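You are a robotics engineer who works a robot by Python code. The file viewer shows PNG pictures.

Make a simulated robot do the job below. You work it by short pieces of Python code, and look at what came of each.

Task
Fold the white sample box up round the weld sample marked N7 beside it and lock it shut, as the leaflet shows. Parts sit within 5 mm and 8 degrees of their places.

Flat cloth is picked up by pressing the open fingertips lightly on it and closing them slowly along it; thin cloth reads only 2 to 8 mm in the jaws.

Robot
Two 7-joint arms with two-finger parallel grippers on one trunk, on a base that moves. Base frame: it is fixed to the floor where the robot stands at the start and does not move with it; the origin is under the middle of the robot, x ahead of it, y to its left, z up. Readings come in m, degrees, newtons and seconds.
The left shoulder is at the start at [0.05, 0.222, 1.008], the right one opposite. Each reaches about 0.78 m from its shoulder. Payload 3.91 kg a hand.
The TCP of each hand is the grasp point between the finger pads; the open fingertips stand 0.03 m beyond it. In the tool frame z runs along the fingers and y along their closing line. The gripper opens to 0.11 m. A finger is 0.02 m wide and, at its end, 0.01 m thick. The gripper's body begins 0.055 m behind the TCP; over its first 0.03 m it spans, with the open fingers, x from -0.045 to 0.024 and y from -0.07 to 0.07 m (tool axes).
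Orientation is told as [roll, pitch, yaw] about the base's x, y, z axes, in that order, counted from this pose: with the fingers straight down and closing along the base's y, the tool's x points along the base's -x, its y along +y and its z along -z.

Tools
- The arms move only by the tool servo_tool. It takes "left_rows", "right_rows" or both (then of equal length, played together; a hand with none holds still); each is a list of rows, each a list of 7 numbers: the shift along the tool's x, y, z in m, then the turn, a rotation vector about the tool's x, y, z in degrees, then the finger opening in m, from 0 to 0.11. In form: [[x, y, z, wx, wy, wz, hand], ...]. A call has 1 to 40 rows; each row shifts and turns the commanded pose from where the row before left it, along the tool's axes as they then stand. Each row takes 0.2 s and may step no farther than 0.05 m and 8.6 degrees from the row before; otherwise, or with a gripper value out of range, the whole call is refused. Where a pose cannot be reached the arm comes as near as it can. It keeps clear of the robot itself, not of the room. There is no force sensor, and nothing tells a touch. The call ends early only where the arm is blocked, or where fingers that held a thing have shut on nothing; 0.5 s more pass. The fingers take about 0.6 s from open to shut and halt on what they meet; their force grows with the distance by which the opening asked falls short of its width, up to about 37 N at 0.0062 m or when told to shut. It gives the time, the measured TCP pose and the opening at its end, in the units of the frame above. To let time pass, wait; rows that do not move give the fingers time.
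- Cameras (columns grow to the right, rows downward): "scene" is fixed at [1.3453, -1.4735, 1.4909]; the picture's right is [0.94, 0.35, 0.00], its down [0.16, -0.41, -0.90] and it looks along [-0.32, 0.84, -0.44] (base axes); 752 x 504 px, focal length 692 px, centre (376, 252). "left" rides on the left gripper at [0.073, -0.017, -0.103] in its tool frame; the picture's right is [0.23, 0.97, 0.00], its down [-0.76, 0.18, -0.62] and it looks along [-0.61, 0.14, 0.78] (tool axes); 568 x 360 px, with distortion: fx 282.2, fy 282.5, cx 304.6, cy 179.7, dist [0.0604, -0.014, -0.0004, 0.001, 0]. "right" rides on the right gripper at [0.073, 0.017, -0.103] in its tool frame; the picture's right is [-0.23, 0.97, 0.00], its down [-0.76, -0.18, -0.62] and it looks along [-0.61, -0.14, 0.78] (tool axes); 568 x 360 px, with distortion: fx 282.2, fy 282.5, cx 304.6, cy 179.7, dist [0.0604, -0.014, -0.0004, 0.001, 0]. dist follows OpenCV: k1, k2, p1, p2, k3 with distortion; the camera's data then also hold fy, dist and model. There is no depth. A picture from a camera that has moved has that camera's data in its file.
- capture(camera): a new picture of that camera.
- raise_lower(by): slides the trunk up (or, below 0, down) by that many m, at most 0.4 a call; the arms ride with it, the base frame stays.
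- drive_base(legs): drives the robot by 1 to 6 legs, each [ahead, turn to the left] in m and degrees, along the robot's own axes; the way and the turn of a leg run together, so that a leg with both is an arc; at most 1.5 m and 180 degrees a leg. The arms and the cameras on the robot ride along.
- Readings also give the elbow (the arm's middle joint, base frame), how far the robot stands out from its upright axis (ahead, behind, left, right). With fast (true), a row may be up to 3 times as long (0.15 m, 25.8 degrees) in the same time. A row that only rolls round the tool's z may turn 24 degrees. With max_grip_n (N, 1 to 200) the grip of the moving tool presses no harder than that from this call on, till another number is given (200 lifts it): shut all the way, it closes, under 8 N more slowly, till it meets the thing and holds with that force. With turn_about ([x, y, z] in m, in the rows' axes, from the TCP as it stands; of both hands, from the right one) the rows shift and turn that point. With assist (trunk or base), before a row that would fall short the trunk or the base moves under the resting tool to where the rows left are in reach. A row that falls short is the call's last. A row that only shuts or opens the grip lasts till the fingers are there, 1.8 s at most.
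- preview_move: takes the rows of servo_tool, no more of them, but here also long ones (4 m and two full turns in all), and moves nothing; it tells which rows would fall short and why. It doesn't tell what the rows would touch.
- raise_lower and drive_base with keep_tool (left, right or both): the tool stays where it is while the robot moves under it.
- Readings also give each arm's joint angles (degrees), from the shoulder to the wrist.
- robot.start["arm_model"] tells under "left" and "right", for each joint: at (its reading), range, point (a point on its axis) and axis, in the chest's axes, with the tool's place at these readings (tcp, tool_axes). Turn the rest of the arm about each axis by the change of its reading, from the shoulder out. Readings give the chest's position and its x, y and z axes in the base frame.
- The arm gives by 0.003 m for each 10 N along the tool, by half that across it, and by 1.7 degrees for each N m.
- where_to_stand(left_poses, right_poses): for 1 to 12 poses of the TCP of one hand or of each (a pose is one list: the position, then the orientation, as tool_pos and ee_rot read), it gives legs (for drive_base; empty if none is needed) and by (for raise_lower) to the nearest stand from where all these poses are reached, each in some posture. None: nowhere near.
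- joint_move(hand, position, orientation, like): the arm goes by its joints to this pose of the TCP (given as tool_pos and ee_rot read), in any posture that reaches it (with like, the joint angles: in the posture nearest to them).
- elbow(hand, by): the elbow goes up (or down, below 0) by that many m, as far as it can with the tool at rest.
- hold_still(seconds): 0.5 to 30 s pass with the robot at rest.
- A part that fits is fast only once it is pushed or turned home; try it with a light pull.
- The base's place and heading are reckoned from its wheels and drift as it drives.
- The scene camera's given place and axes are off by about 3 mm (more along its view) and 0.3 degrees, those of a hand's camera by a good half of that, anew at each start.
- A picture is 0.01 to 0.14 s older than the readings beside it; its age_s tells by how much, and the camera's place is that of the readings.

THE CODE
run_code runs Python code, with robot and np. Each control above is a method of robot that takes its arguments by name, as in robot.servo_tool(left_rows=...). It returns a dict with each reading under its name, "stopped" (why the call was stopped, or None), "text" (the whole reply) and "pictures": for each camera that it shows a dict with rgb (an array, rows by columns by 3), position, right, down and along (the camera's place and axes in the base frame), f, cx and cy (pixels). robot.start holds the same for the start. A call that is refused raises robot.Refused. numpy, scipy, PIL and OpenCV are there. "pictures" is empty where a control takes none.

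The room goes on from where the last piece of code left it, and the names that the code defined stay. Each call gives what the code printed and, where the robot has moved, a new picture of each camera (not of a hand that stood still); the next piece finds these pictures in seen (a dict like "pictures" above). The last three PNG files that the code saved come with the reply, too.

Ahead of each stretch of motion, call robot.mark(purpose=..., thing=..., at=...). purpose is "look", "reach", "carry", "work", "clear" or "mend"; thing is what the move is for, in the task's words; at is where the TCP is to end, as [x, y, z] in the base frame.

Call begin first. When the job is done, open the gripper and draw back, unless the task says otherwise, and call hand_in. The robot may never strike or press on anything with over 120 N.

Request:
begin()

```text
The code runs in /workdir/runs/start0.
time_s: 0.0
left_tool_pos: [0.3391, -0.0427, 1.1652]
left_ee_rot: [-0.1, 0.1, 0.0]
left_gripper_width: 0.1099
left_joint angles: [135.6, -0.5, -81.7, 61.3, -50.1, 115.2, -105.4]
left_elbow: [0.2579, 0.1996, 1.2213]
right_tool_pos: [0.3605, -0.3414, 1.2]
right_ee_rot: [0.0, 0.0, 0.1]
right_gripper_width: 0.11
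right_joint angles: [-9.8, 145.6, 30.8, 68.7, -38.6, 115.2, -168.0]
right_elbow: [0.1097, -0.3825, 1.2525]
trunk travel left (down, up): [-0.25, 0.233]
robot x, y, heading: [0.0024, 0.0017, 0.0]
stands out: [0.406, 0.293, 0.293, 0.452]
chest position: [0.0001, -0.0, 1.0077]
chest axes: [[1.0, 0.0, 0.0], [0.0, 1.0, 0.0], [0.0, 0.0, 1.0]]
at 0 s; pictures: scene, right, left
```

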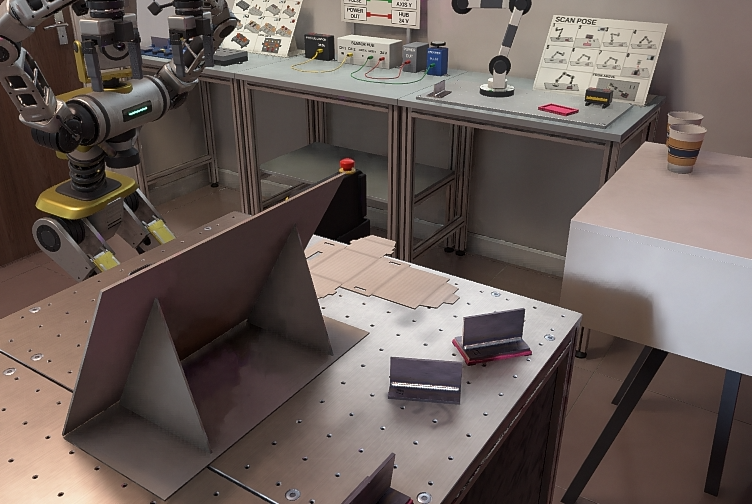

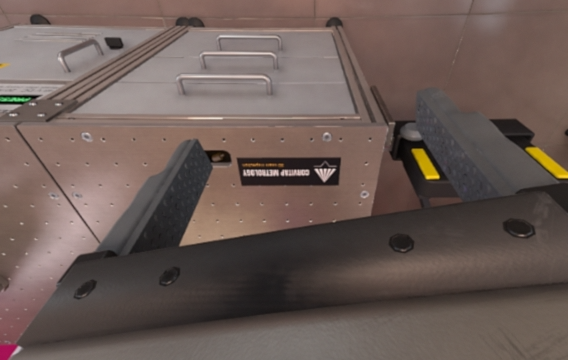

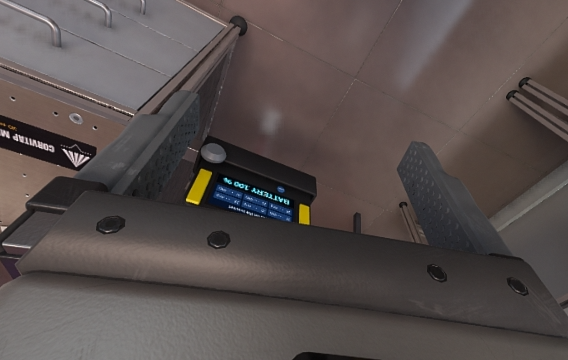

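```python
from PIL import Image
import json
s=robot.start
print(s.keys())
for k,v in s.items():
    if k not in('pictures','text'): print(k,v)
print(s['text'])
for k,p in s['pictures'].items():
    print(k,{a:(b if a!='rgb' else b.shape) for a,b in p.items()})
im=Image.fromarray(s['pictures']['scene']['rgb'])
im.resize((1504,1008),Image.LANCZOS).save('scene2.png')
im.crop((280,200,560,420)).resize((1400,1100),Image.LANCZOS).save('crop.png')
```

```text
dict_keys(['stopped', 'text', 'time_s', 'left_tool_pos', 'left_ee_rot', 'left_gripper_width', 'left_joint angles', 'left_elbow', 'right_tool_pos', 'right_ee_rot', 'right_gripper_width', 'right_joint angles', 'right_elbow', 'trunk travel left (down, up)', 'robot x, y, heading', 'stands out', 'chest position', 'chest axes', 'pictures', 'arm_model'])
stopped None
time_s 0.0
left_tool_pos [0.3391, -0.0427, 1.1652]
left_ee_rot [-0.1, 0.1, 0.0]
left_gripper_width 0.1099
left_joint angles [135.6, -0.5, -81.7, 61.3, -50.1, 115.2, -105.4]
left_elbow [0.2579, 0.1996, 1.2213]
right_tool_pos [0.3605, -0.3414, 1.2]
right_ee_rot [0.0, 0.0, 0.1]
right_gripper_width 0.11
right_joint angles [-9.8, 145.6, 30.8, 68.7, -38.6, 115.2, -168.0]
right_elbow [0.1097, -0.3825, 1.2525]
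trunk travel left (down, up) [-0.25, 0.233]
robot x, y, heading [0.0024, 0.0017, 0.0]
stands out [0.406, 0.293, 0.293, 0.452]
chest position [0.0001, -0.0, 1.0077]
chest axes [[1.0, 0.0, 0.0], [0.0, 1.0, 0.0], [0.0, 0.0, 1.0]]
arm_model {'left': {'at': [135.56, -0.55, -81.73, 61.26, -50.09, 115.16, -105.39], 'range': [[-66.0, 170.0], [-23.0, 147.0], [-147.0, 147.0], [2.0, 144.0], [-164.0, 164.0], [-115.0, 115.0], [-172.0, 172.0]], 'point': [[0.05, 0.1578, 0.0], [0.05, 0.2222, 0.0], [0.1125, 0.2214, 0.0637], [0.2562, 0.1996, 0.2143], [0.2917, 0.1286, 0.2652], [0.3389, -0.0423, 0.3486], [0.3389, -0.0423, 0.2936]], 'axis': [[0.0, -1.0, 0.0], [-0.7139, 0.0, 0.7002], [-0.7002, 0.0096, -0.7139], [0.7055, -0.1439, -0.6939], [-0.2408, 0.8722, -0.4257], [0.9639, 0.2662, 0.0002], [-0.0004, 0.0005, 1.0]], 'slides': [False, False, False, False, False, False, False], 'tcp': [0.3389, -0.0423, 0.1586], 'tool_axes': [[-1.0, -0.0009, -0.0004], [-0.0009, 1.0, -0.0005], [0.0004, -0.0005, -1.0]]}, 'right': {'at': [-9.76, 145.62, 30.79, 68.67, -38.61, 115.16, -168.01], 'range': [[-66.0, 170.0], [-23.0, 147.0], [-147.0, 147.0], [2.0, 144.0], [-164.0, 164.0], [-115.0, 115.0], [-172.0, 172.0]], 'point': [[0.05, -0.1578, 0.0], [0.05, -0.2222, 0.0], [0.0625, -0.2727, 0.0726], [0.1096, -0.3818, 0.2448], [0.1872, -0.3781, 0.2982], [0.3606, -0.3412, 0.3815], [0.3606, -0.3412, 0.3265]], 'axis': [[0.0, -1.0, 0.0], [-0.9855, 0.0, 0.1696], [0.14, -0.5646, 0.8134], [-0.4222, 0.709, 0.5648], [0.8852, 0.1881, 0.4255], [-0.208, 0.9781, 0.0002], [0.0003, 0.0003, -1.0]], 'slides': [False, False, False, False, False, False, False], 'tcp': [0.3607, -0.3412, 0.1915], 'tool_axes': [[-1.0, -0.0003, -0.0003], [-0.0003, 1.0, 0.0003], [0.0003, 0.0003, -1.0]]}}
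time_s: 0.0
left_tool_pos: [0.3391, -0.0427, 1.1652]
left_ee_rot: [-0.1, 0.1, 0.0]
left_gripper_width: 0.1099
left_joint angles: [135.6, -0.5, -81.7, 61.3, -50.1, 115.2, -105.4]
left_elbow: [0.2579, 0.1996, 1.2213]
right_tool_pos: [0.3605, -0.3414, 1.2]
right_ee_rot: [0.0, 0.0, 0.1]
right_gripper_width: 0.11
right_joint angles: [-9.8, 145.6, 30.8, 68.7, -38.6, 115.2, -168.0]
right_elbow: [0.1097, -0.3825, 1.2525]
trunk travel left (down, up): [-0.25, 0.233]
robot x, y, heading: [0.0024, 0.0017, 0.0]
stands out: [0.406, 0.293, 0.293, 0.452]
chest position: [0.0001, -0.0, 1.0077]
chest axes: [[1.0, 0.0, 0.0], [0.0, 1.0, 0.0], [0.0, 0.0, 1.0]]
scene {'position': array([ 1.3453, -1.4735,  1.4909]), 'right': array([0.9351, 0.3545, 0.    ]), 'down': array([ 0.1572, -0.4146, -0.8963]), 'along': array([-0.3177,  0.8381, -0.4434]), 'f': 692.4, 'cx': 376.0, 'cy': 252.0, 'age_s': 0.025, 'rgb': (504, 752, 3)}
right {'position': array([ 0.2881, -0.3237,  1.3027]), 'right': array([ 0.2261,  0.9741, -0.0013]), 'down': array([ 0.7623, -0.1761,  0.6229]), 'along': array([ 0.6065, -0.1418, -0.7823]), 'f': 282.2, 'cx': 304.6, 'cy': 179.7, 'fy': 282.5, 'dist': array([ 0.0604, -0.014 , -0.0004,  0.001 ,  0.    ]), 'model': 'radial', 'age_s': 0.028, 'rgb': (360, 568, 3)}
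left {'position': array([ 0.2658, -0.0594,  1.2692]), 'right': array([-2.288e-01,  9.734e-01, -6.000e-04]), 'down': array([0.7615, 0.1793, 0.6228]), 'along': array([ 0.6064,  0.1421, -0.7823]), 'f': 282.2, 'cx': 304.6, 'cy': 179.7, 'fy': 282.5, 'dist': array([ 0.0604, -0.014 , -0.0004,  0.001 ,  0.    ]), 'model': 'radial', 'age_s': 0.041, 'rgb': (360, 568, 3)}
at 0 s; pictures: scene2.png, crop.png
```

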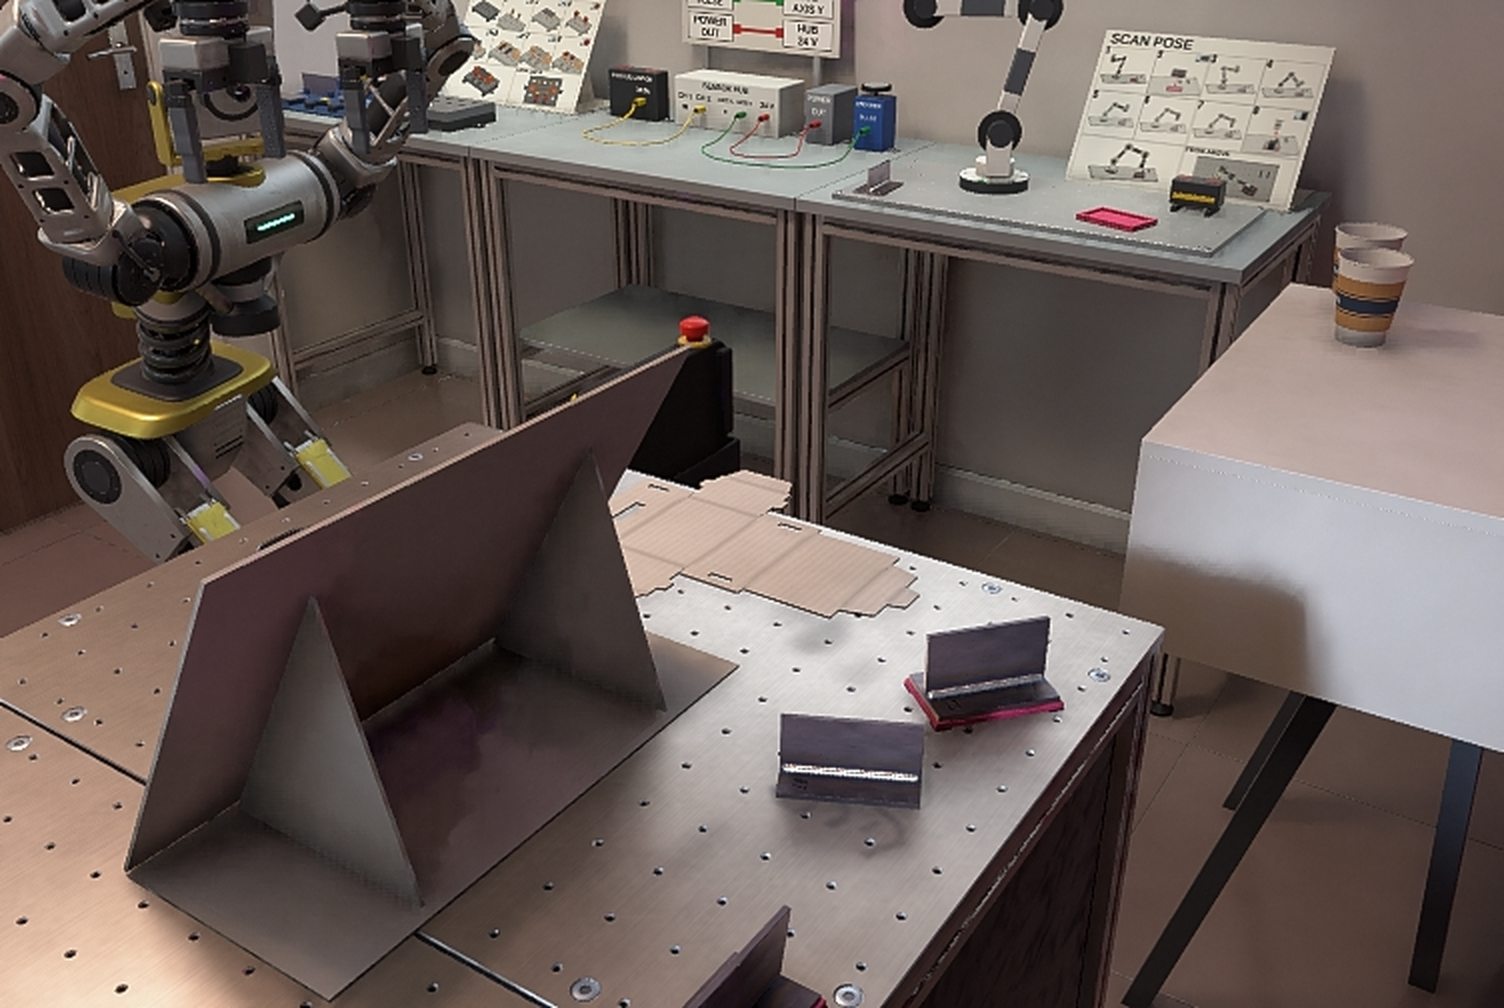

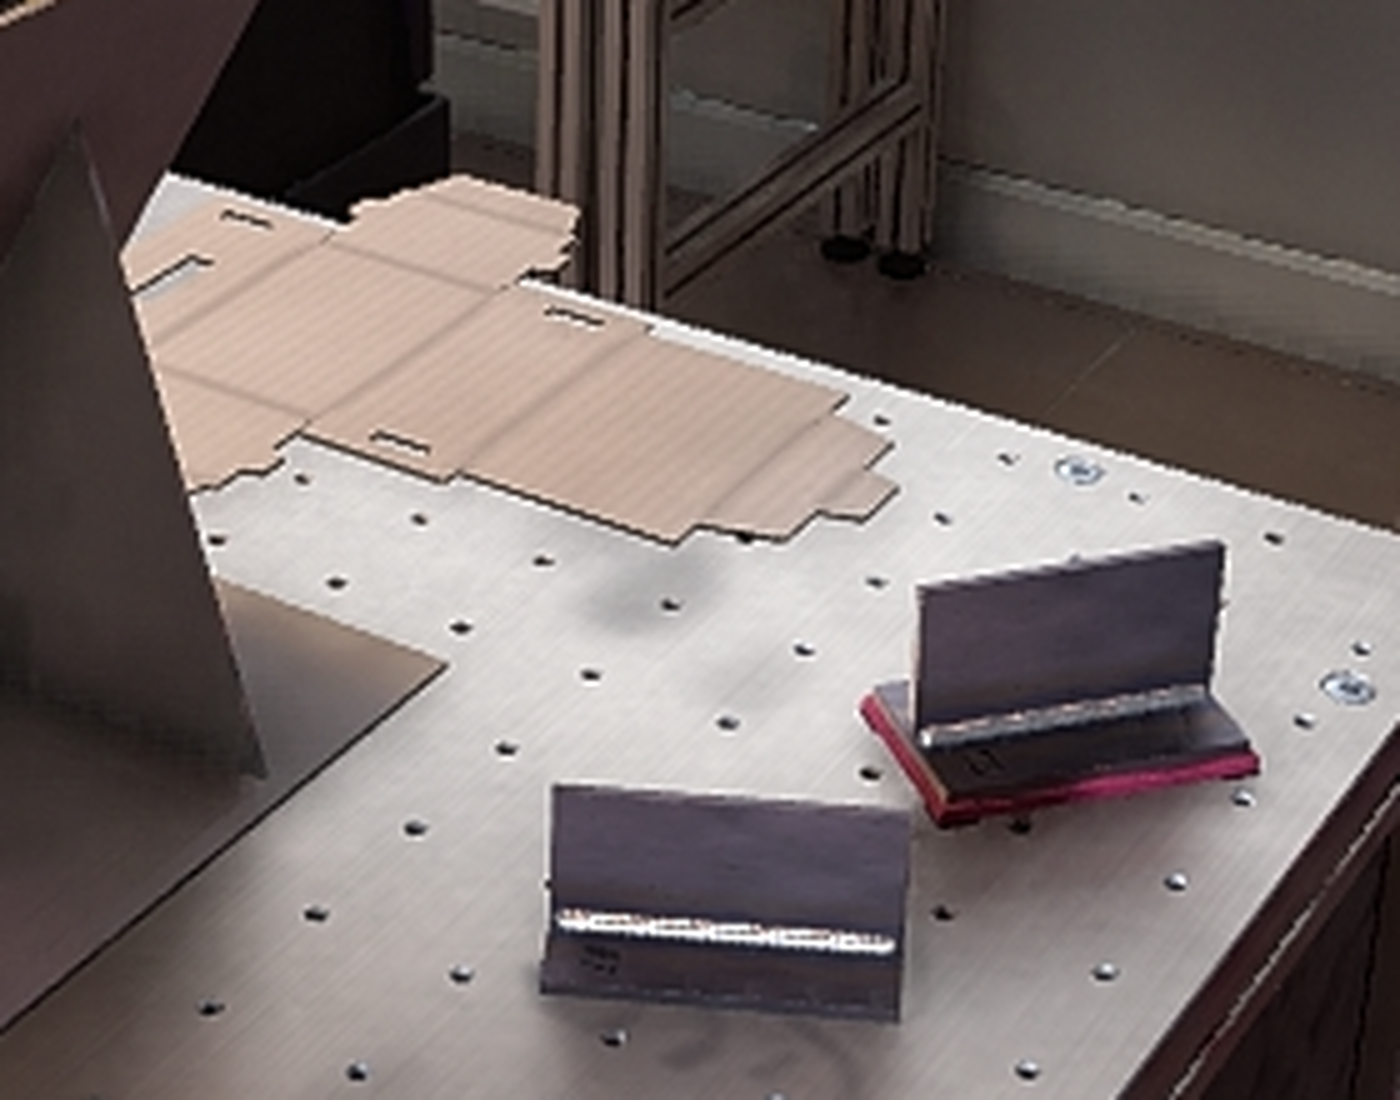

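```python
import cv2
from scipy.spatial.transform import Rotation as Rot
from PIL import ImageDraw
def ray(p,u,v):
    if 'dist' in p:
        K=np.array([[p['f'],0,p['cx']],[0,p.get('fy',p['f']),p['cy']],[0,0,1]])
        x,y=cv2.undistortPoints(np.array([[[u,v]]],float),K,np.array(p['dist'])).ravel()
    else:
        x=(u-p['cx'])/p['f'];y=(v-p['cy'])/p['f']
    d=np.array(p['along'])+x*np.array(p['right'])+y*np.array(p['down'])
    return np.array(p['position']),d/np.linalg.norm(d)
def onz(p,u,v,z):
    o,d=ray(p,u,v); return o+d*(z-o[2])/d[2]
def proj(p,P):
    P=np.atleast_2d(P)-np.array(p['position'])
    z=P@p['along'];x=P@p['right']/z;y=P@p['down']/z
    if 'dist' in p:
        k1,k2,p1,p2,k3=p['dist'];r2=x*x+y*y;g=1+k1*r2+k2*r2*r2+k3*r2**3
        x,y=x*g+2*p1*x*y+p2*(r2+2*x*x),y*g+p1*(r2+2*y*y)+2*p2*x*y
    return np.stack([p['cx']+p['f']*x,p['cy']+p.get('fy',p['f'])*y],1)
def tri(obs):
    A=np.zeros((3,3));b=np.zeros(3);R=[]
    for p,u,v in obs:
        o,d=ray(p,u,v);M=np.eye(3)-np.outer(d,d);A+=M;b+=M@o;R.append((o,M))
    X=np.linalg.solve(A,b)
    return X,[round(float(np.linalg.norm(M@(X-o))),4) for o,M in R]
def crop(p,box,sc,name,grid=0,rot=False):
    im=Image.fromarray(p['rgb'] if isinstance(p,dict) else p).crop(box)
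    im=im.resize((int(im.width*sc),int(im.height*sc)),Image.BICUBIC)
    if grid:
        d=ImageDraw.Draw(im)
        for x in range((box[0]+grid-1)//grid*grid,box[2],grid):
            X=(x-box[0]+.5)*sc; d.line([(X,0),(X,8)],fill=(0,255,0)); d.text((X+2,8),str(x),fill=(0,255,0))
            for y in range((box[1]+grid-1)//grid*grid,box[3],grid):
                Y=(y-box[1]+.5)*sc; d.ellipse([X-1,Y-1,X+1,Y+1],fill=(0,255,0))
        for y in range((box[1]+grid-1)//grid*grid,box[3],grid):
            Y=(y-box[1]+.5)*sc; d.line([(0,Y),(8,Y)],fill=(0,255,0)); d.text((10,Y-5),str(y),fill=(0,255,0))
    if rot: im=im.rotate(180)
    im.save(name);return im
np.set_printoptions(precision=4,suppress=True)
P0=robot.start['pictures']
crop(P0['right'],(0,0,568,360),2.5,'r.png',grid=20)
crop(P0['left'],(0,0,568,360),2.5,'l.png',grid=20)
crop(P0['scene'],(0,150,376,420),4,'s.png',grid=20)
```

```text
at 0 s; pictures: r.png, l.png, s.png
```

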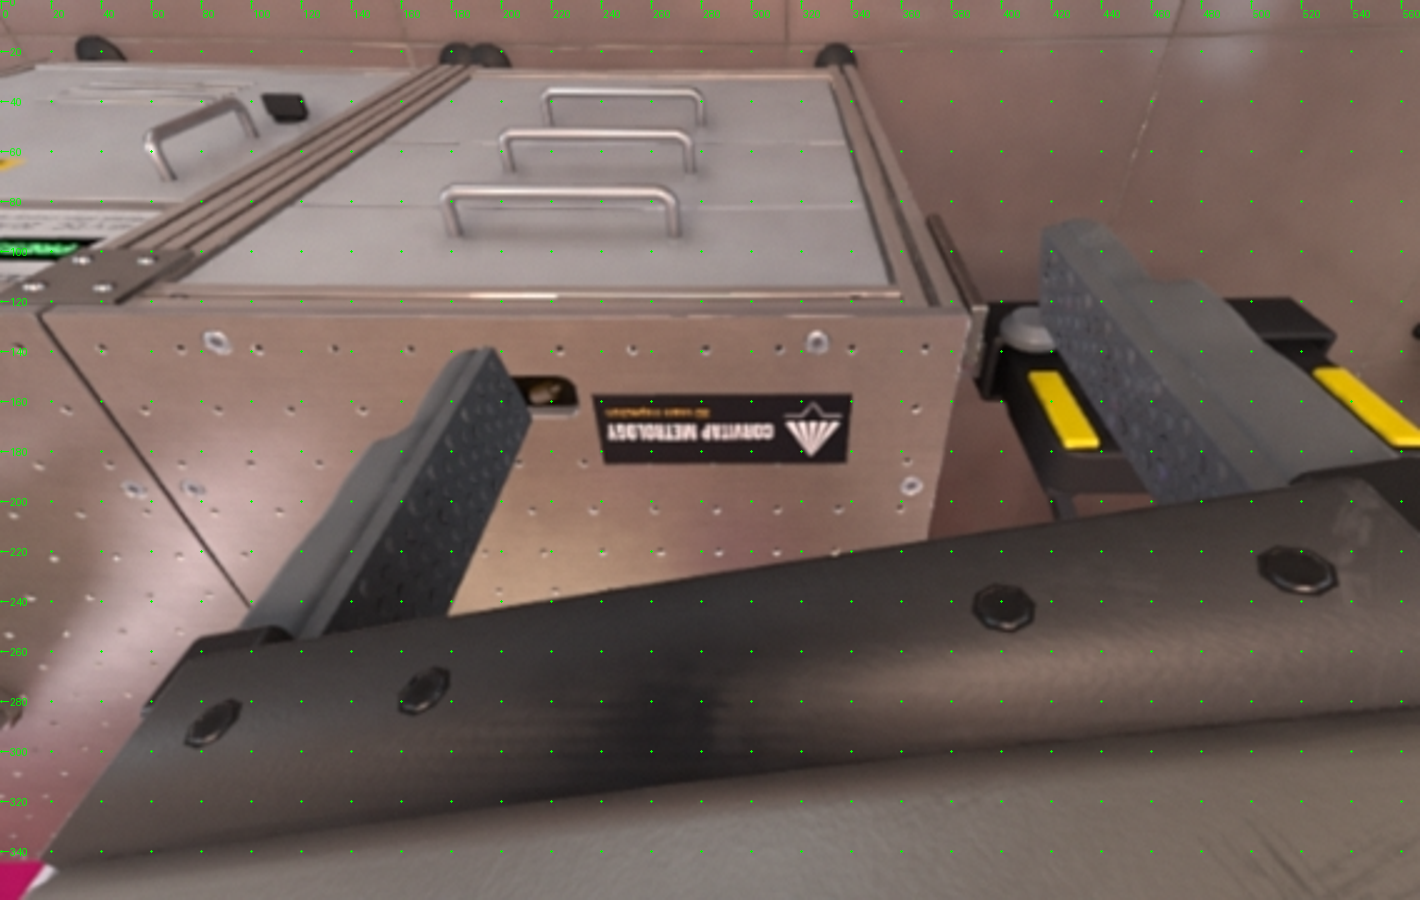

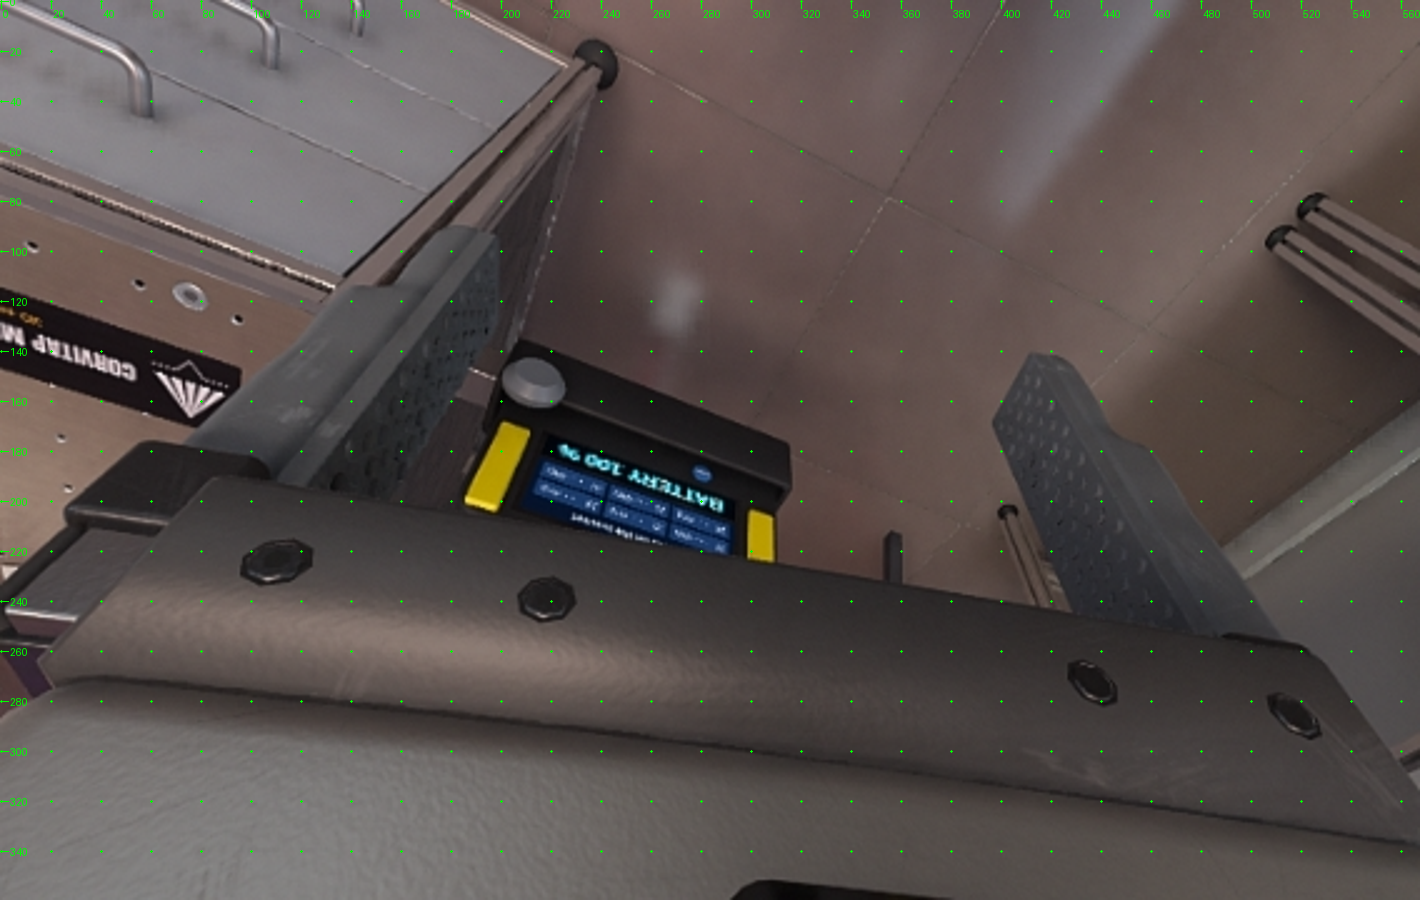

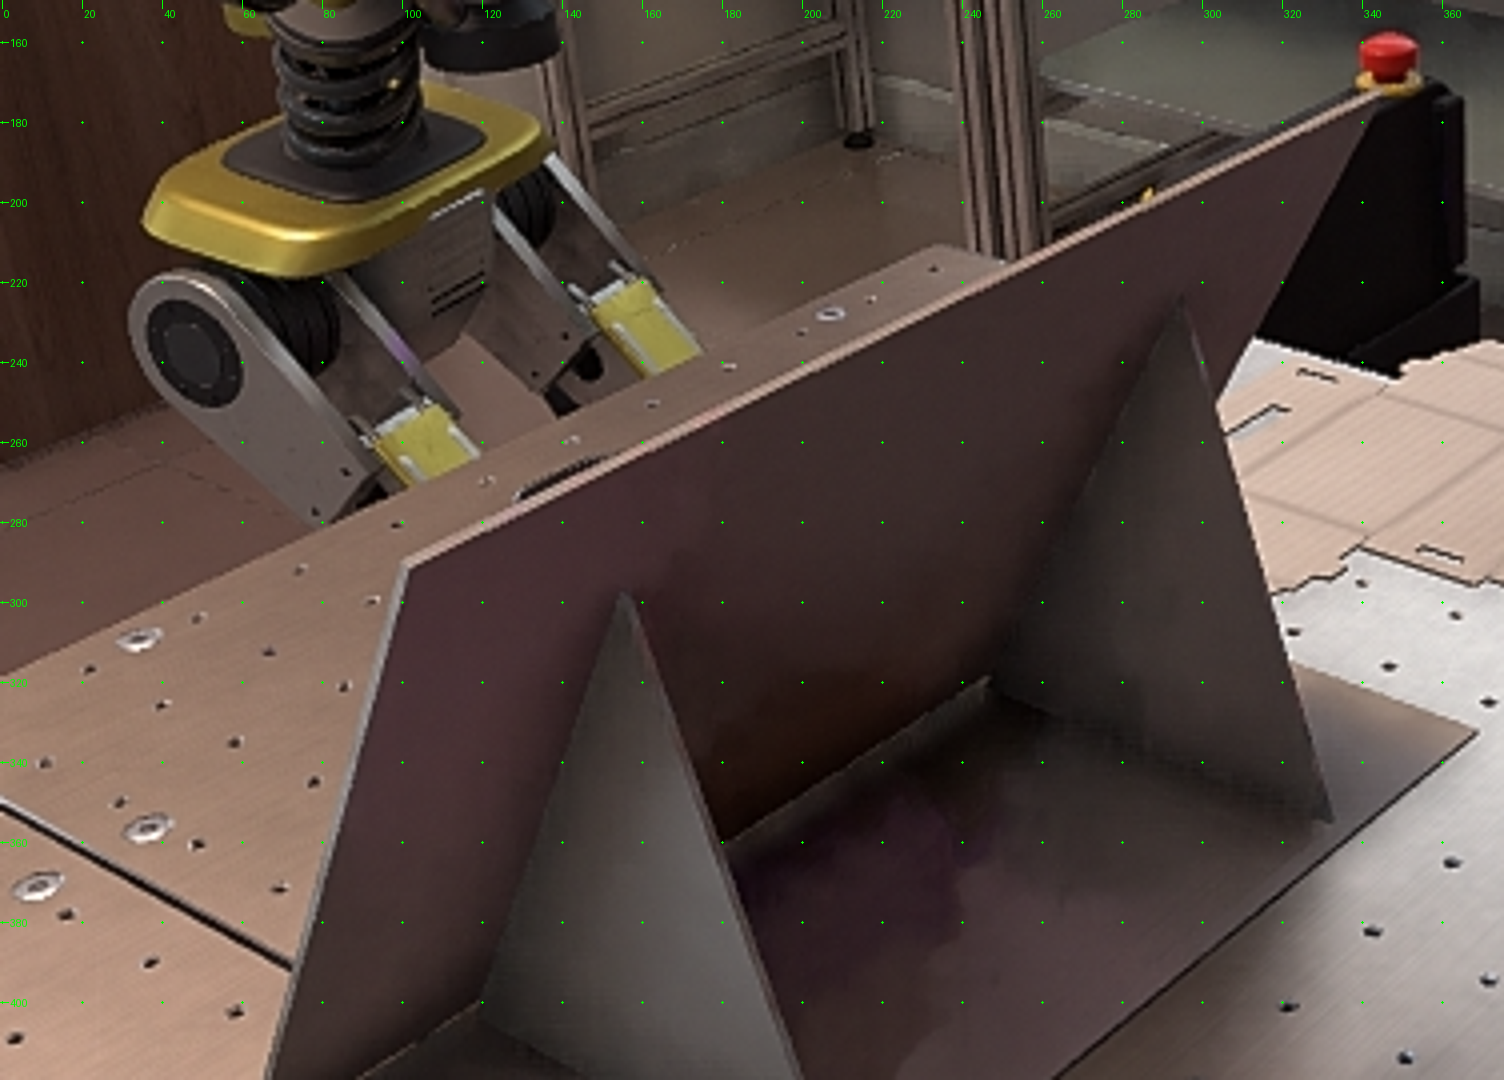

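```python
S=P0['scene'];Rr=P0['right'];L=P0['left']
print(tri([(S,207,227.7),(Rr,326.5,136.5),(L,75.5,118)]))
print(tri([(S,34.5,309),(Rr,86,136.5)]))
print(tri([(S,36.5,356.3),(Rr,77,194.5)]))
print(tri([(S,9,371),(Rr,53,195.3)]))
print(tri([(S,232.8,216.5),(Rr,369.5,138)]))
```

```text
(array([ 0.5312, -0.3416,  0.8819]), [0.0007, 0.0011, 0.0014])
(array([ 0.4436, -0.7328,  0.882 ]), [0.0001, 0.0001])
(array([ 0.5517, -0.8385,  0.8807]), [0.0002, 0.0002])
(array([ 0.5431, -0.8825,  0.8811]), [0.0003, 0.0003])
(array([ 0.5511, -0.2719,  0.8829]), [0.0006, 0.0006])
at 0 s; pictures: none, as the robot has not moved
```

```python
ZT=0.882
def ortho(p,x0,x1,y0,y1,z,res,name=None,grid=0.05):
    # picture: up=+x, left=+y
    xs=np.arange(x1,x0,-res);ys=np.arange(y1,y0,-res)
    X,Y=np.meshgrid(xs,ys,indexing='ij')
    P=np.stack([X.ravel(),Y.ravel(),np.full(X.size,z)],1)
    uv=proj(p,P).reshape(X.shape+(2,)).astype(np.float32)
    uv[((P-p['position'])@p['along']).reshape(X.shape)<0.01]=-100
    o=cv2.remap(p['rgb'],uv[...,0],uv[...,1],cv2.INTER_CUBIC)
    im=Image.fromarray(o);d=ImageDraw.Draw(im)
    if grid:
        for x in np.arange(np.ceil(x0/grid)*grid,x1,grid):
            d.text((0,(x1-x)/res-5),'%.2f'%x,fill=(0,255,0))
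            for y in np.arange(np.ceil(y0/grid)*grid,y1,grid):
                a,b=(y1-y)/res,(x1-x)/res; d.ellipse([a-1,b-1,a+1,b+1],fill=(0,255,0))
        for y in np.arange(np.ceil(y0/grid)*grid,y1,grid): d.text(((y1-y)/res-12,0),'%.2f'%y,fill=(0,255,0))
    if name: im.save(name)
    return im
ortho(S,0.3,1.45,-1.2,-0.1,ZT,0.001,'o.png')
for n,uv in dict(c1=(234,210.5),c2=(581,313),b1=(369,332.5),b2=(166,499),b3=(62,437)).items(): print(n,onz(S,*uv,ZT))
```

```text
c1 [ 0.5345 -0.2387  0.882 ]
c2 [ 1.3138 -0.4168  0.882 ]
b1 [ 1.0018 -0.5992  0.882 ]
b2 [ 0.9103 -1.0086  0.882 ]
b3 [ 0.7213 -0.9683  0.882 ]
at 0 s; pictures: o.png
```

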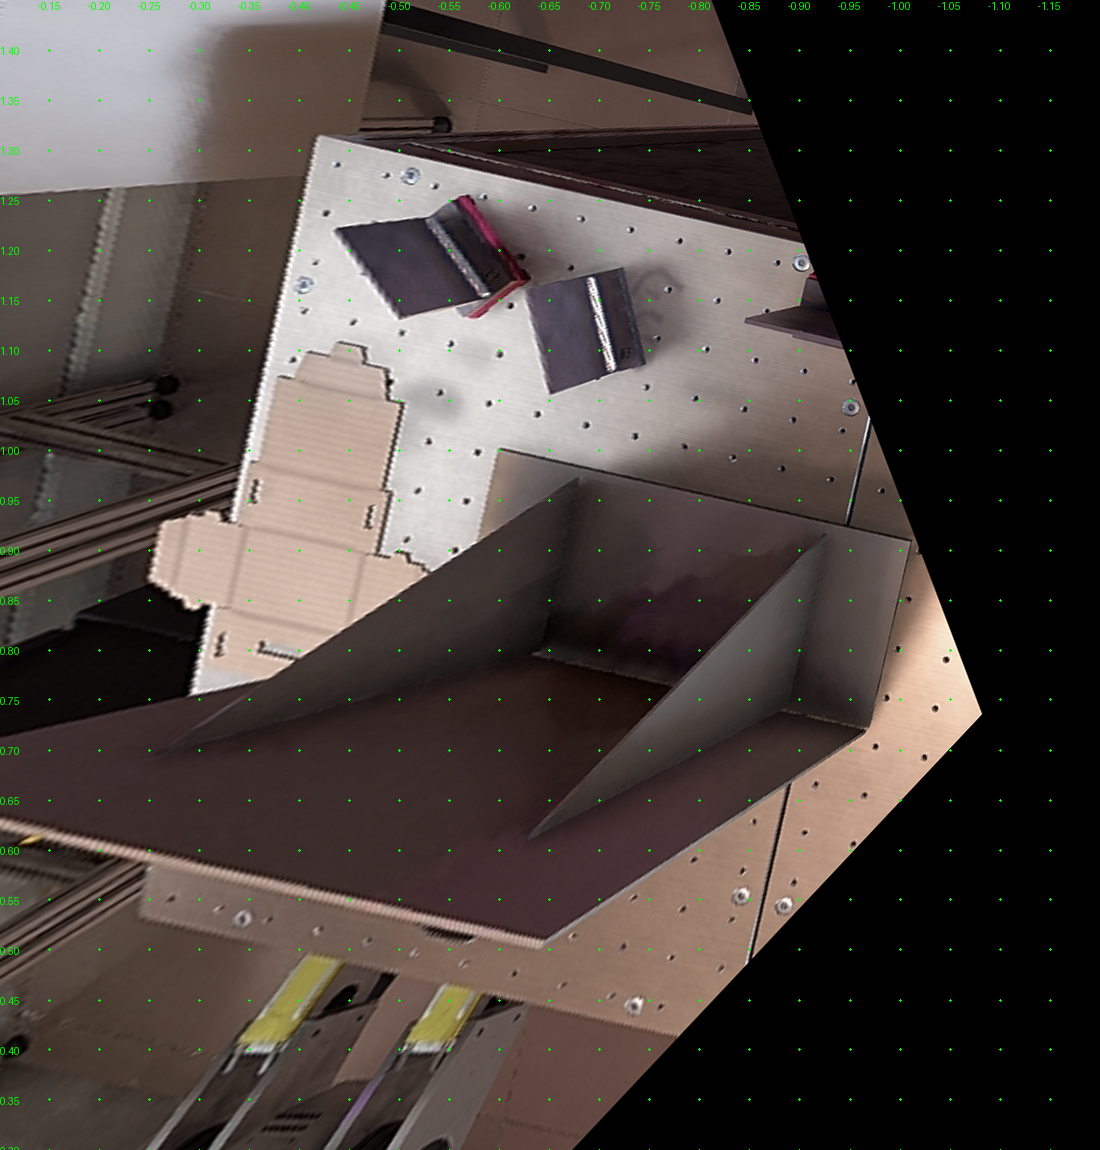

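```python
for n,uv in dict(benchfoot1=(449,251),benchfoot2=(460,253),foot3=(581,355),foot4=(214,185),wleg1=(568,502),wleg2=(714,493)).items(): print(n,onz(S,*uv,0))
for n,uv in dict(f1=(238,25),f2=(524,82),f3=(512,95),f4=(403,204),f5=(357,215)).items(): print(n,onz(L,*uv,0))
for z in (0.75,0.85,0.95): print(z,[onz(S,*uv,z) for uv in [(571,221),(646,142),(751,261)]])
# pendant
print(tri([(L,213,152),(Rr,411,131)]),tri([(L,200,168),(Rr,411,149)]),tri([(L,185.5,201),(Rr,426,178)]),tri([(L,299,203),(Rr,525,147)]))
# leaflet top corners
th=np.radians(-12.8);U=np.array([np.cos(th),np.sin(th),0]);V=np.array([-np.sin(th),np.cos(th),0]);Z=np.array([0,0,1.])
def onplane(p,u,v,P,n):
    o,d=ray(p,u,v);return o+d*((np.array(P)-o)@n)/(d@n)
print(onplane(S,100,291,[0.7213,-0.9683,ZT],V),onplane(S,345,172,[1.0018,-0.5992,ZT],V))
R0=np.diag([-1.,1,-1])
def rpy2R(r): return Rot.from_euler('xyz',r,degrees=True).as_matrix()@R0
def R2rpy(R): return Rot.from_matrix(R@R0).as_euler('xyz',degrees=True)
last=robot.start
def meas(h,r=None):
    r=r or last; return np.array(r[h+'_tool_pos']),rpy2R(r[h+'_ee_rot'])
cmd={h:[*meas(h),0.11] for h in('left','right')}
CAM={}
for h in cmd:
    p,R=meas(h);c=P0[h]
    CAM[h]=dict(position=R.T@(c['position']-p),right=R.T@c['right'],down=R.T@c['down'],along=R.T@c['along'])
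print(CAM)
```

```text
benchfoot1 [0.6056 1.4809 0.    ]
benchfoot2 [0.6613 1.4785 0.    ]
foot3 [1.3002 0.8049 0.    ]
foot4 [-0.9608  1.8508  0.    ]
wleg1 [1.3421 0.0557 0.    ]
wleg2 [1.7272 0.2374 0.    ]
f1 [ 0.5503 -0.264   0.    ]
f2 [0.4976 0.9812 0.    ]
f3 [0.5592 0.9713 0.    ]
f4 [1.2965 0.8002 0.    ]
f5 [1.4523 0.561  0.    ]
0.75 [array([1.2325, 0.2838, 0.75  ]), array([1.3994, 1.0918, 0.75  ]), array([1.6559, 0.1949, 0.75  ])]
0.85 [array([1.2477, 0.0466, 0.85  ]), array([1.3921, 0.7455, 0.85  ]), array([ 1.614 , -0.0303,  0.85  ])]
0.95 [array([ 1.263 , -0.1906,  0.95  ]), array([1.3848, 0.3993, 0.95  ]), array([ 1.5721, -0.2555,  0.95  ])]
(array([ 0.6261, -0.1722,  0.7675]), [0.0004, 0.0004]) (array([ 0.6378, -0.1854,  0.8141]), [0.0003, 0.0003]) (array([ 0.6433, -0.1846,  0.903 ]), [0.0003, 0.0003]) (array([0.6815, 0.0255, 0.8181]), [0.0001, 0.0001])
[ 0.8676 -1.0015  1.1448] [ 0.9618 -0.5901  1.1459]
{'left': {'position': array([ 0.0735, -0.0169, -0.1038]), 'right': array([ 0.2288,  0.9734, -0.0007]), 'down': array([-0.7604,  0.1782, -0.6244]), 'along': array([-0.6078,  0.1435,  0.781 ])}, 'right': {'position': array([ 0.0724,  0.0178, -0.1027]), 'right': array([-0.2278,  0.9737,  0.0013]), 'down': array([-0.762 , -0.1774, -0.6229]), 'along': array([-0.6063, -0.1429,  0.7823])}}
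at 0 s; pictures: none, as the robot has not moved
```

```python
T=np.stack([U,V,Z],1)  # table axes -> base
def t2b(p): return T@np.array(p,float)
def b2t(p): return T.T@np.array(p,float)
for o in ([(L,55,29),(Rr,266,77)],[(L,56.5,45),(Rr,269,93)],[(L,106,12),(Rr,273,54)],[(L,107.5,26),(Rr,275.5,67)]):
    X,e=tri(o);print(b2t(X),e)
print(b2t([0.5345,-0.2387,ZT]),b2t([1.3138,-0.4168,ZT]),b2t([0.5503,-0.264,0]))
AM=robot.start['arm_model']
def fk(h,q,full=False):
    m=AM[h];R=np.eye(3);t=np.zeros(3);pts=[];axs=[]
    for i in range(7):
        a=np.array(m['axis'][i]);a=a/np.linalg.norm(a);p=np.array(m['point'][i])
        pts.append(R@p+t);axs.append(R@a)
        Ri=cv2.Rodrigues(a*np.radians(q[i]-m['at'][i]))[0]
        t=R@(p-Ri@p)+t;R=R@Ri
    P=R@np.array(m['tcp'])+t;Rt=R@np.array(m['tool_axes']).T
    return (P,Rt,np.array(pts),np.array(axs)) if full else (P,Rt)
for h in AM:
    P,Rt,pts,axs=fk(h,[0]*7,True);print(h,P,Rt,pts,axs)
import time
```

```text
[ 0.5532 -0.3305  0.7219] [0.0043, 0.0043]
[ 0.5825 -0.328   0.7237] [0.0013, 0.0013]
[ 0.5506 -0.3299  0.5654] [0.0037, 0.0037]
[ 0.5801 -0.3267  0.5634] [0.0022, 0.0022]
[ 0.5741 -0.1144  0.882 ] [ 1.3735 -0.1154  0.882 ] [ 0.5951 -0.1355  0.    ]
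left [ 0.0499  0.2224 -0.7757] [[-1.     -0.0002 -0.0001]
 [-0.0002  1.     -0.    ]
 [ 0.0001 -0.     -1.    ]] [[ 0.05    0.1578  0.    ]
 [ 0.05    0.2222  0.    ]
 [ 0.05    0.2223 -0.0892]
 [ 0.07    0.2222 -0.2976]
 [ 0.0499  0.2223 -0.3897]
 [ 0.0499  0.2223 -0.5857]
 [ 0.0499  0.2223 -0.6407]] [[ 0.     -1.      0.    ]
 [ 1.      0.     -0.0001]
 [ 0.0001  0.      1.    ]
 [ 0.0001 -1.      0.    ]
 [ 0.0002  0.      1.    ]
 [ 0.0001 -1.     -0.    ]
 [ 0.0001  0.      1.    ]]
right [ 0.05   -0.2223 -0.7756] [[-1.      0.     -0.0001]
 [ 0.      1.     -0.0001]
 [ 0.0001 -0.0001 -1.    ]] [[ 0.05   -0.1578  0.    ]
 [ 0.05   -0.2222  0.    ]
 [ 0.05   -0.2221 -0.0893]
 [ 0.07   -0.2222 -0.2976]
 [ 0.0499 -0.2222 -0.3897]
 [ 0.05   -0.2223 -0.5856]
 [ 0.05   -0.2222 -0.6406]] [[ 0.     -1.      0.    ]
 [-1.      0.      0.0001]
 [-0.0001 -0.0001 -1.    ]
 [ 0.     -1.      0.0001]
 [-0.0002 -0.     -1.    ]
 [-0.0001 -1.      0.0001]
 [-0.0001 -0.0001 -1.    ]]
at 0 s; pictures: none, as the robot has not moved
```

```python
def show(r):
    global last
    last=r
    print('t',r['time_s'],'stopped',r['stopped'])
    for h in('left','right'):
        print(h,'T',b2t(r[h+'_tool_pos']),'rpy',r[h+'_ee_rot'],'w',r[h+'_gripper_width'],'q',r[h+'_joint angles'],'elb',b2t(r[h+'_elbow']))
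    print('chest',b2t(r['chest position']),r['robot x, y, heading'])
g=t2b([0.215,-0.28,0]);d=g[:2]-np.array([0.0024,0.0017]);a=np.degrees(np.arctan2(d[1],d[0]))
Rz=Rot.from_euler('z',-12.8,degrees=True).as_matrix()
robot.mark(purpose='reach',thing='white sample box',at=list(g+Rz@meas('right')[0]))
r=robot.drive_base(legs=[[0,a],[float(np.linalg.norm(d)),0],[0,-12.8-a]])
show(r);print(r['text'])
```

```text
t 7.7 stopped None
left T [ 0.5531 -0.333   1.1665] rpy [0.0, 0.0, -12.9] w 0.1099 q [135.5, -0.6, -81.7, 61.2, -50.2, 115.2, -105.4] elb [ 0.4707 -0.0921  1.2228]
right T [ 0.572  -0.6323  1.1999] rpy [0.0, 0.1, -12.9] w 0.11 q [-9.8, 145.6, 30.8, 68.6, -38.7, 115.3, -168.1] elb [ 0.3206 -0.6721  1.2537]
chest [ 0.2127 -0.2886  1.0083] [0.1437, -0.3306, -13.1]
time_s: 7.7
left_tool_pos: [0.4656, -0.4473, 1.1665]
left_ee_rot: [0.0, 0.0, -12.9]
left_gripper_width: 0.1099
left_joint angles: [135.5, -0.6, -81.7, 61.2, -50.2, 115.2, -105.4]
left_elbow: [0.4386, -0.1941, 1.2228]
right_tool_pos: [0.4177, -0.7433, 1.1999]
right_ee_rot: [0.0, 0.1, -12.9]
right_gripper_width: 0.11
right_joint angles: [-9.8, 145.6, 30.8, 68.6, -38.7, 115.3, -168.1]
right_elbow: [0.1637, -0.7264, 1.2537]
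trunk travel left (down, up): [-0.25, 0.233]
robot x, y, heading: [0.1437, -0.3306, -13.1]
stands out: [0.406, 0.293, 0.293, 0.453]
chest position: [0.1435, -0.3286, 1.0083]
chest axes: [[0.9746, -0.2239, 0.0001], [0.2239, 0.9746, 0.0003], [-0.0001, -0.0003, 1.0]]
at 8 s; pictures: scene, right, left
```

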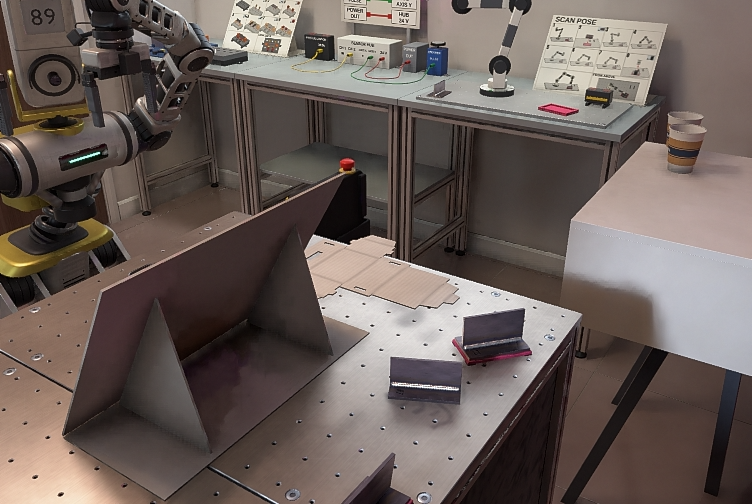

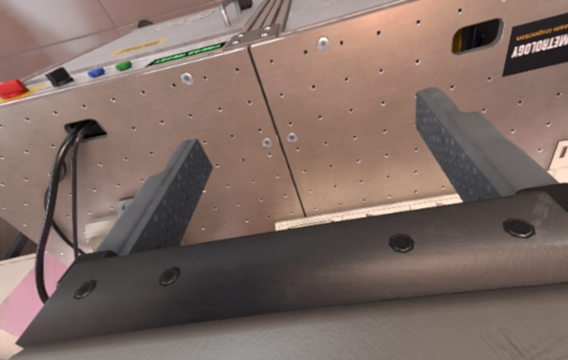

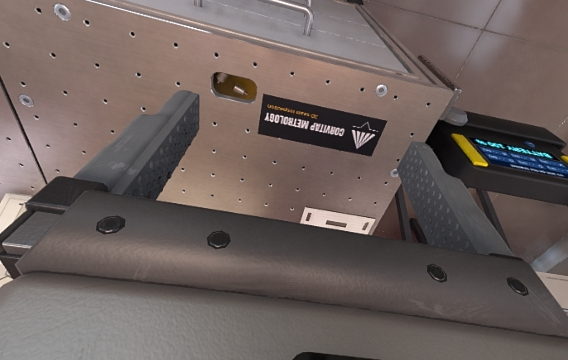

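```python
def RT(roll=0,pitch=0,yaw=0):
    "orientation in the table frame"
    return Rot.from_euler('xyz',[roll,pitch,yaw],degrees=True).as_matrix()@R0
def RZY(z,y):
    z=np.array(z,float);z/=np.linalg.norm(z);y=np.array(y,float);y-=z*(y@z);y/=np.linalg.norm(y)
    return np.stack([np.cross(y,z),y,z],1)
def measT(h,r=None):
    p,R=meas(h,r);return T.T@p,T.T@R
def sync(h=None):
    for k in ([h] if h else ('left','right')): cmd[k]=[*measT(k),cmd[k][2]]
sync()
def build(segs,step=0.04,ang=7.5):
    "segs: list of dict(left=(p,R,w),right=(p,R,w),step,ang,n); None keeps a value"
    cur={h:list(cmd[h]) for h in cmd};rows={h:[] for h in cmd};poses={h:[] for h in cmd};used=set()
    for s in segs:
        tg={};n=s.get('n',1)
        for h in cur:
            t=s.get(h)
            if t is None: tg[h]=cur[h];continue
            used.add(h);t=list(t)+[None]*(3-len(t))
            tg[h]=[cur[h][i] if t[i] is None else (np.array(t[i],float) if i<2 else t[i]) for i in range(3)]
            n=max(n,int(np.ceil(np.linalg.norm(tg[h][0]-cur[h][0])/s.get('step',step)-1e-9)),int(np.ceil(np.degrees(Rot.from_matrix(cur[h][1].T@tg[h][1]).magnitude())/s.get('ang',ang)-1e-9)))
        for h in cur:
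            p0,Ra,w0=cur[h];p1,Rb,w1=tg[h];rv=Rot.from_matrix(Ra.T@Rb).as_rotvec();pp,Rp=p0,Ra
            for i in range(1,n+1):
                f=i/n;p=p0+(p1-p0)*f;R=Ra@Rot.from_rotvec(rv*f).as_matrix();w=w0+(w1-w0)*f if s.get('ramp') else w1
                rows[h].append([*map(float,Rp.T@(p-pp)),*map(float,np.degrees(Rot.from_matrix(Rp.T@R).as_rotvec())),float(w)])
                poses[h].append((p,R,w));pp,Rp=p,R
            cur[h]=tg[h]
    return rows,poses,used
def go(*segs,step=0.04,ang=7.5,preview=False,**kw):
    rows,poses,used=build(segs,step,ang);n=len(rows['left'])
    if preview:
        r=robot.preview_move(**{h+'_rows':rows[h][:40] for h in used});print(n,r['text']);return r
    for i in range(0,n,40):
        r=robot.servo_tool(**{h+'_rows':rows[h][i:i+40] for h in used},**kw)
        for h in used: cmd[h]=list(poses[h][min(i+40,n)-1])
        if r['stopped']: print(r['text']);break
    show(r)
    for h in used:
        p,R=measT(h);print(h,'err mm',np.round((p-cmd[h][0])*1000,1),'deg',np.round(np.degrees(Rot.from_matrix(R@cmd[h][1].T).as_rotvec()),1))
    return r
seg=dict(left=([0.70,-0.24,1.13],RT(0,-24,-8),0.11),right=([0.74,-0.585,1.17],RT(0,-37,8),0.11))
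r=go(seg,preview=True)
```

```text
6 every row is in reach
at 8 s; pictures: scene
```

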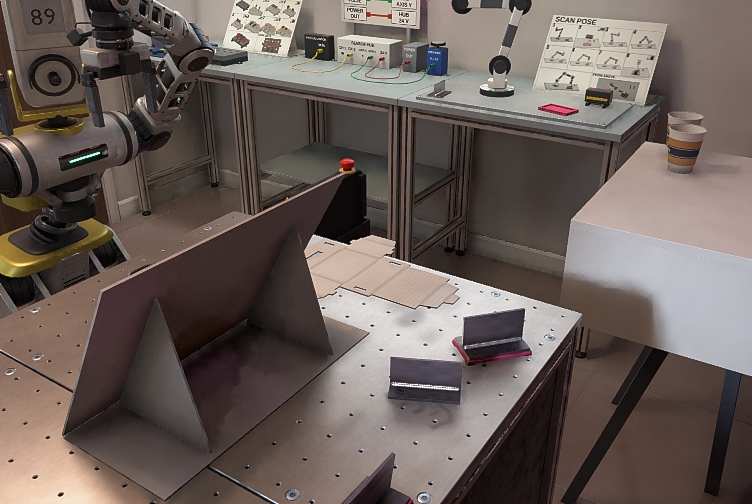

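```python
def camAt(h,p,R):
    c=CAM[h];d=dict(P0[h]);d['position']=np.array(p)+R@c['position']
    for k in('right','down','along'): d[k]=R@c[k]
    return d
def tc(p):
    d=dict(p)
    for k in('position','right','down','along'): d[k]=T.T@np.array(p[k])
    return d
LF=np.array([b2t(x) for x in ([0.9618,-0.5901,1.1459],[0.8676,-1.0015,1.1448],[0.7213,-0.9683,ZT],[0.8155,-0.557,ZT])]);print(LF)
for p,R in [([0.79,-0.585,1.14],RT(0,-37,8)),([0.79,-0.585,1.14],RT(0,-45,13)),([0.80,-0.575,1.15],RT(0,-42,0)@Rot.from_euler('z',-13,degrees=True).as_matrix())]:
    print(proj(camAt('right',p,R),LF).round())
BL=np.array([[0.83,-0.12,ZT],[0.83,-0.28,ZT],[0.94,-0.05,ZT],[0.94,-0.34,ZT],[1.18,-0.2,ZT]])
print(proj(camAt('left',[0.76,-0.22,1.12],RT(0,-28,0)@Rot.from_euler('z',13,degrees=True).as_matrix()),BL).round())
```

```text
[[ 1.0686 -0.3624  1.1459]
 [ 1.0679 -0.7844  1.1448]
 [ 0.9179 -0.7844  0.882 ]
 [ 0.9186 -0.3625  0.882 ]]
[[476. 209.]
 [171. 251.]
 [ 95.   4.]
 [483. -56.]]
[[443. 183.]
 [145. 230.]
 [ 32. -55.]
 [470. -88.]]
[[461. 205.]
 [152. 204.]
 [ 88. -79.]
 [525. -81.]]
[[406. -20.]
 [244. -20.]
 [430.  66.]
 [215.  66.]
 [313. 153.]]
at 8 s; pictures: none, as the robot has not moved
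```

```python
def rz(a): return Rot.from_euler('z',a,degrees=True).as_matrix()
def mark(purpose,thing,p): robot.mark(purpose=purpose,thing=thing,at=[float(x) for x in t2b(p)])
mark('look','leaflet',[0.75,-0.59,1.15])
r=go(dict(left=([0.75,-0.25,1.11],RT(0,-20,0)@rz(13),0.11),right=([0.75,-0.59,1.15],RT(0,-32,0)@rz(-13),0.11)),step=0.03,ang=5)
PIC={}
def cap(name,*cams):
    for c in cams or('scene','left','right'):
        PIC[name+c[0]]=tc(robot.capture(camera=c)['pictures'][c])
cap('a')
crop(PIC['ar'],(0,0,568,280),3,'r.png',rot=True);crop(PIC['al'],(0,0,568,280),3,'l.png',rot=True)
```

```text
t 9.8 stopped None
left T [ 0.7466 -0.2477  1.111 ] rpy [4.6, -19.5, -26.5] w 0.1099 q [130.3, 7.3, -103.1, 56.3, -67.7, 92.9, -145.6] elb [ 0.4967 -0.0507  1.1958]
right T [ 0.7504 -0.5894  1.1504] rpy [-8.1, -31.0, 2.3] w 0.11 q [-34.7, 139.6, 59.4, 71.3, -68.3, 82.2, -168.3] elb [ 0.4059 -0.6921  1.1967]
chest [ 0.2137 -0.2893  1.0074] [0.1437, -0.3306, -13.1]
right err mm [0.4 0.6 0.4] deg [-0.1  0.1 -0.2]
left err mm [-3.4  2.3  1. ] deg [-0.1 -0.   0.1]
at 10 s; pictures: scene, right, left, r.png, l.png
```

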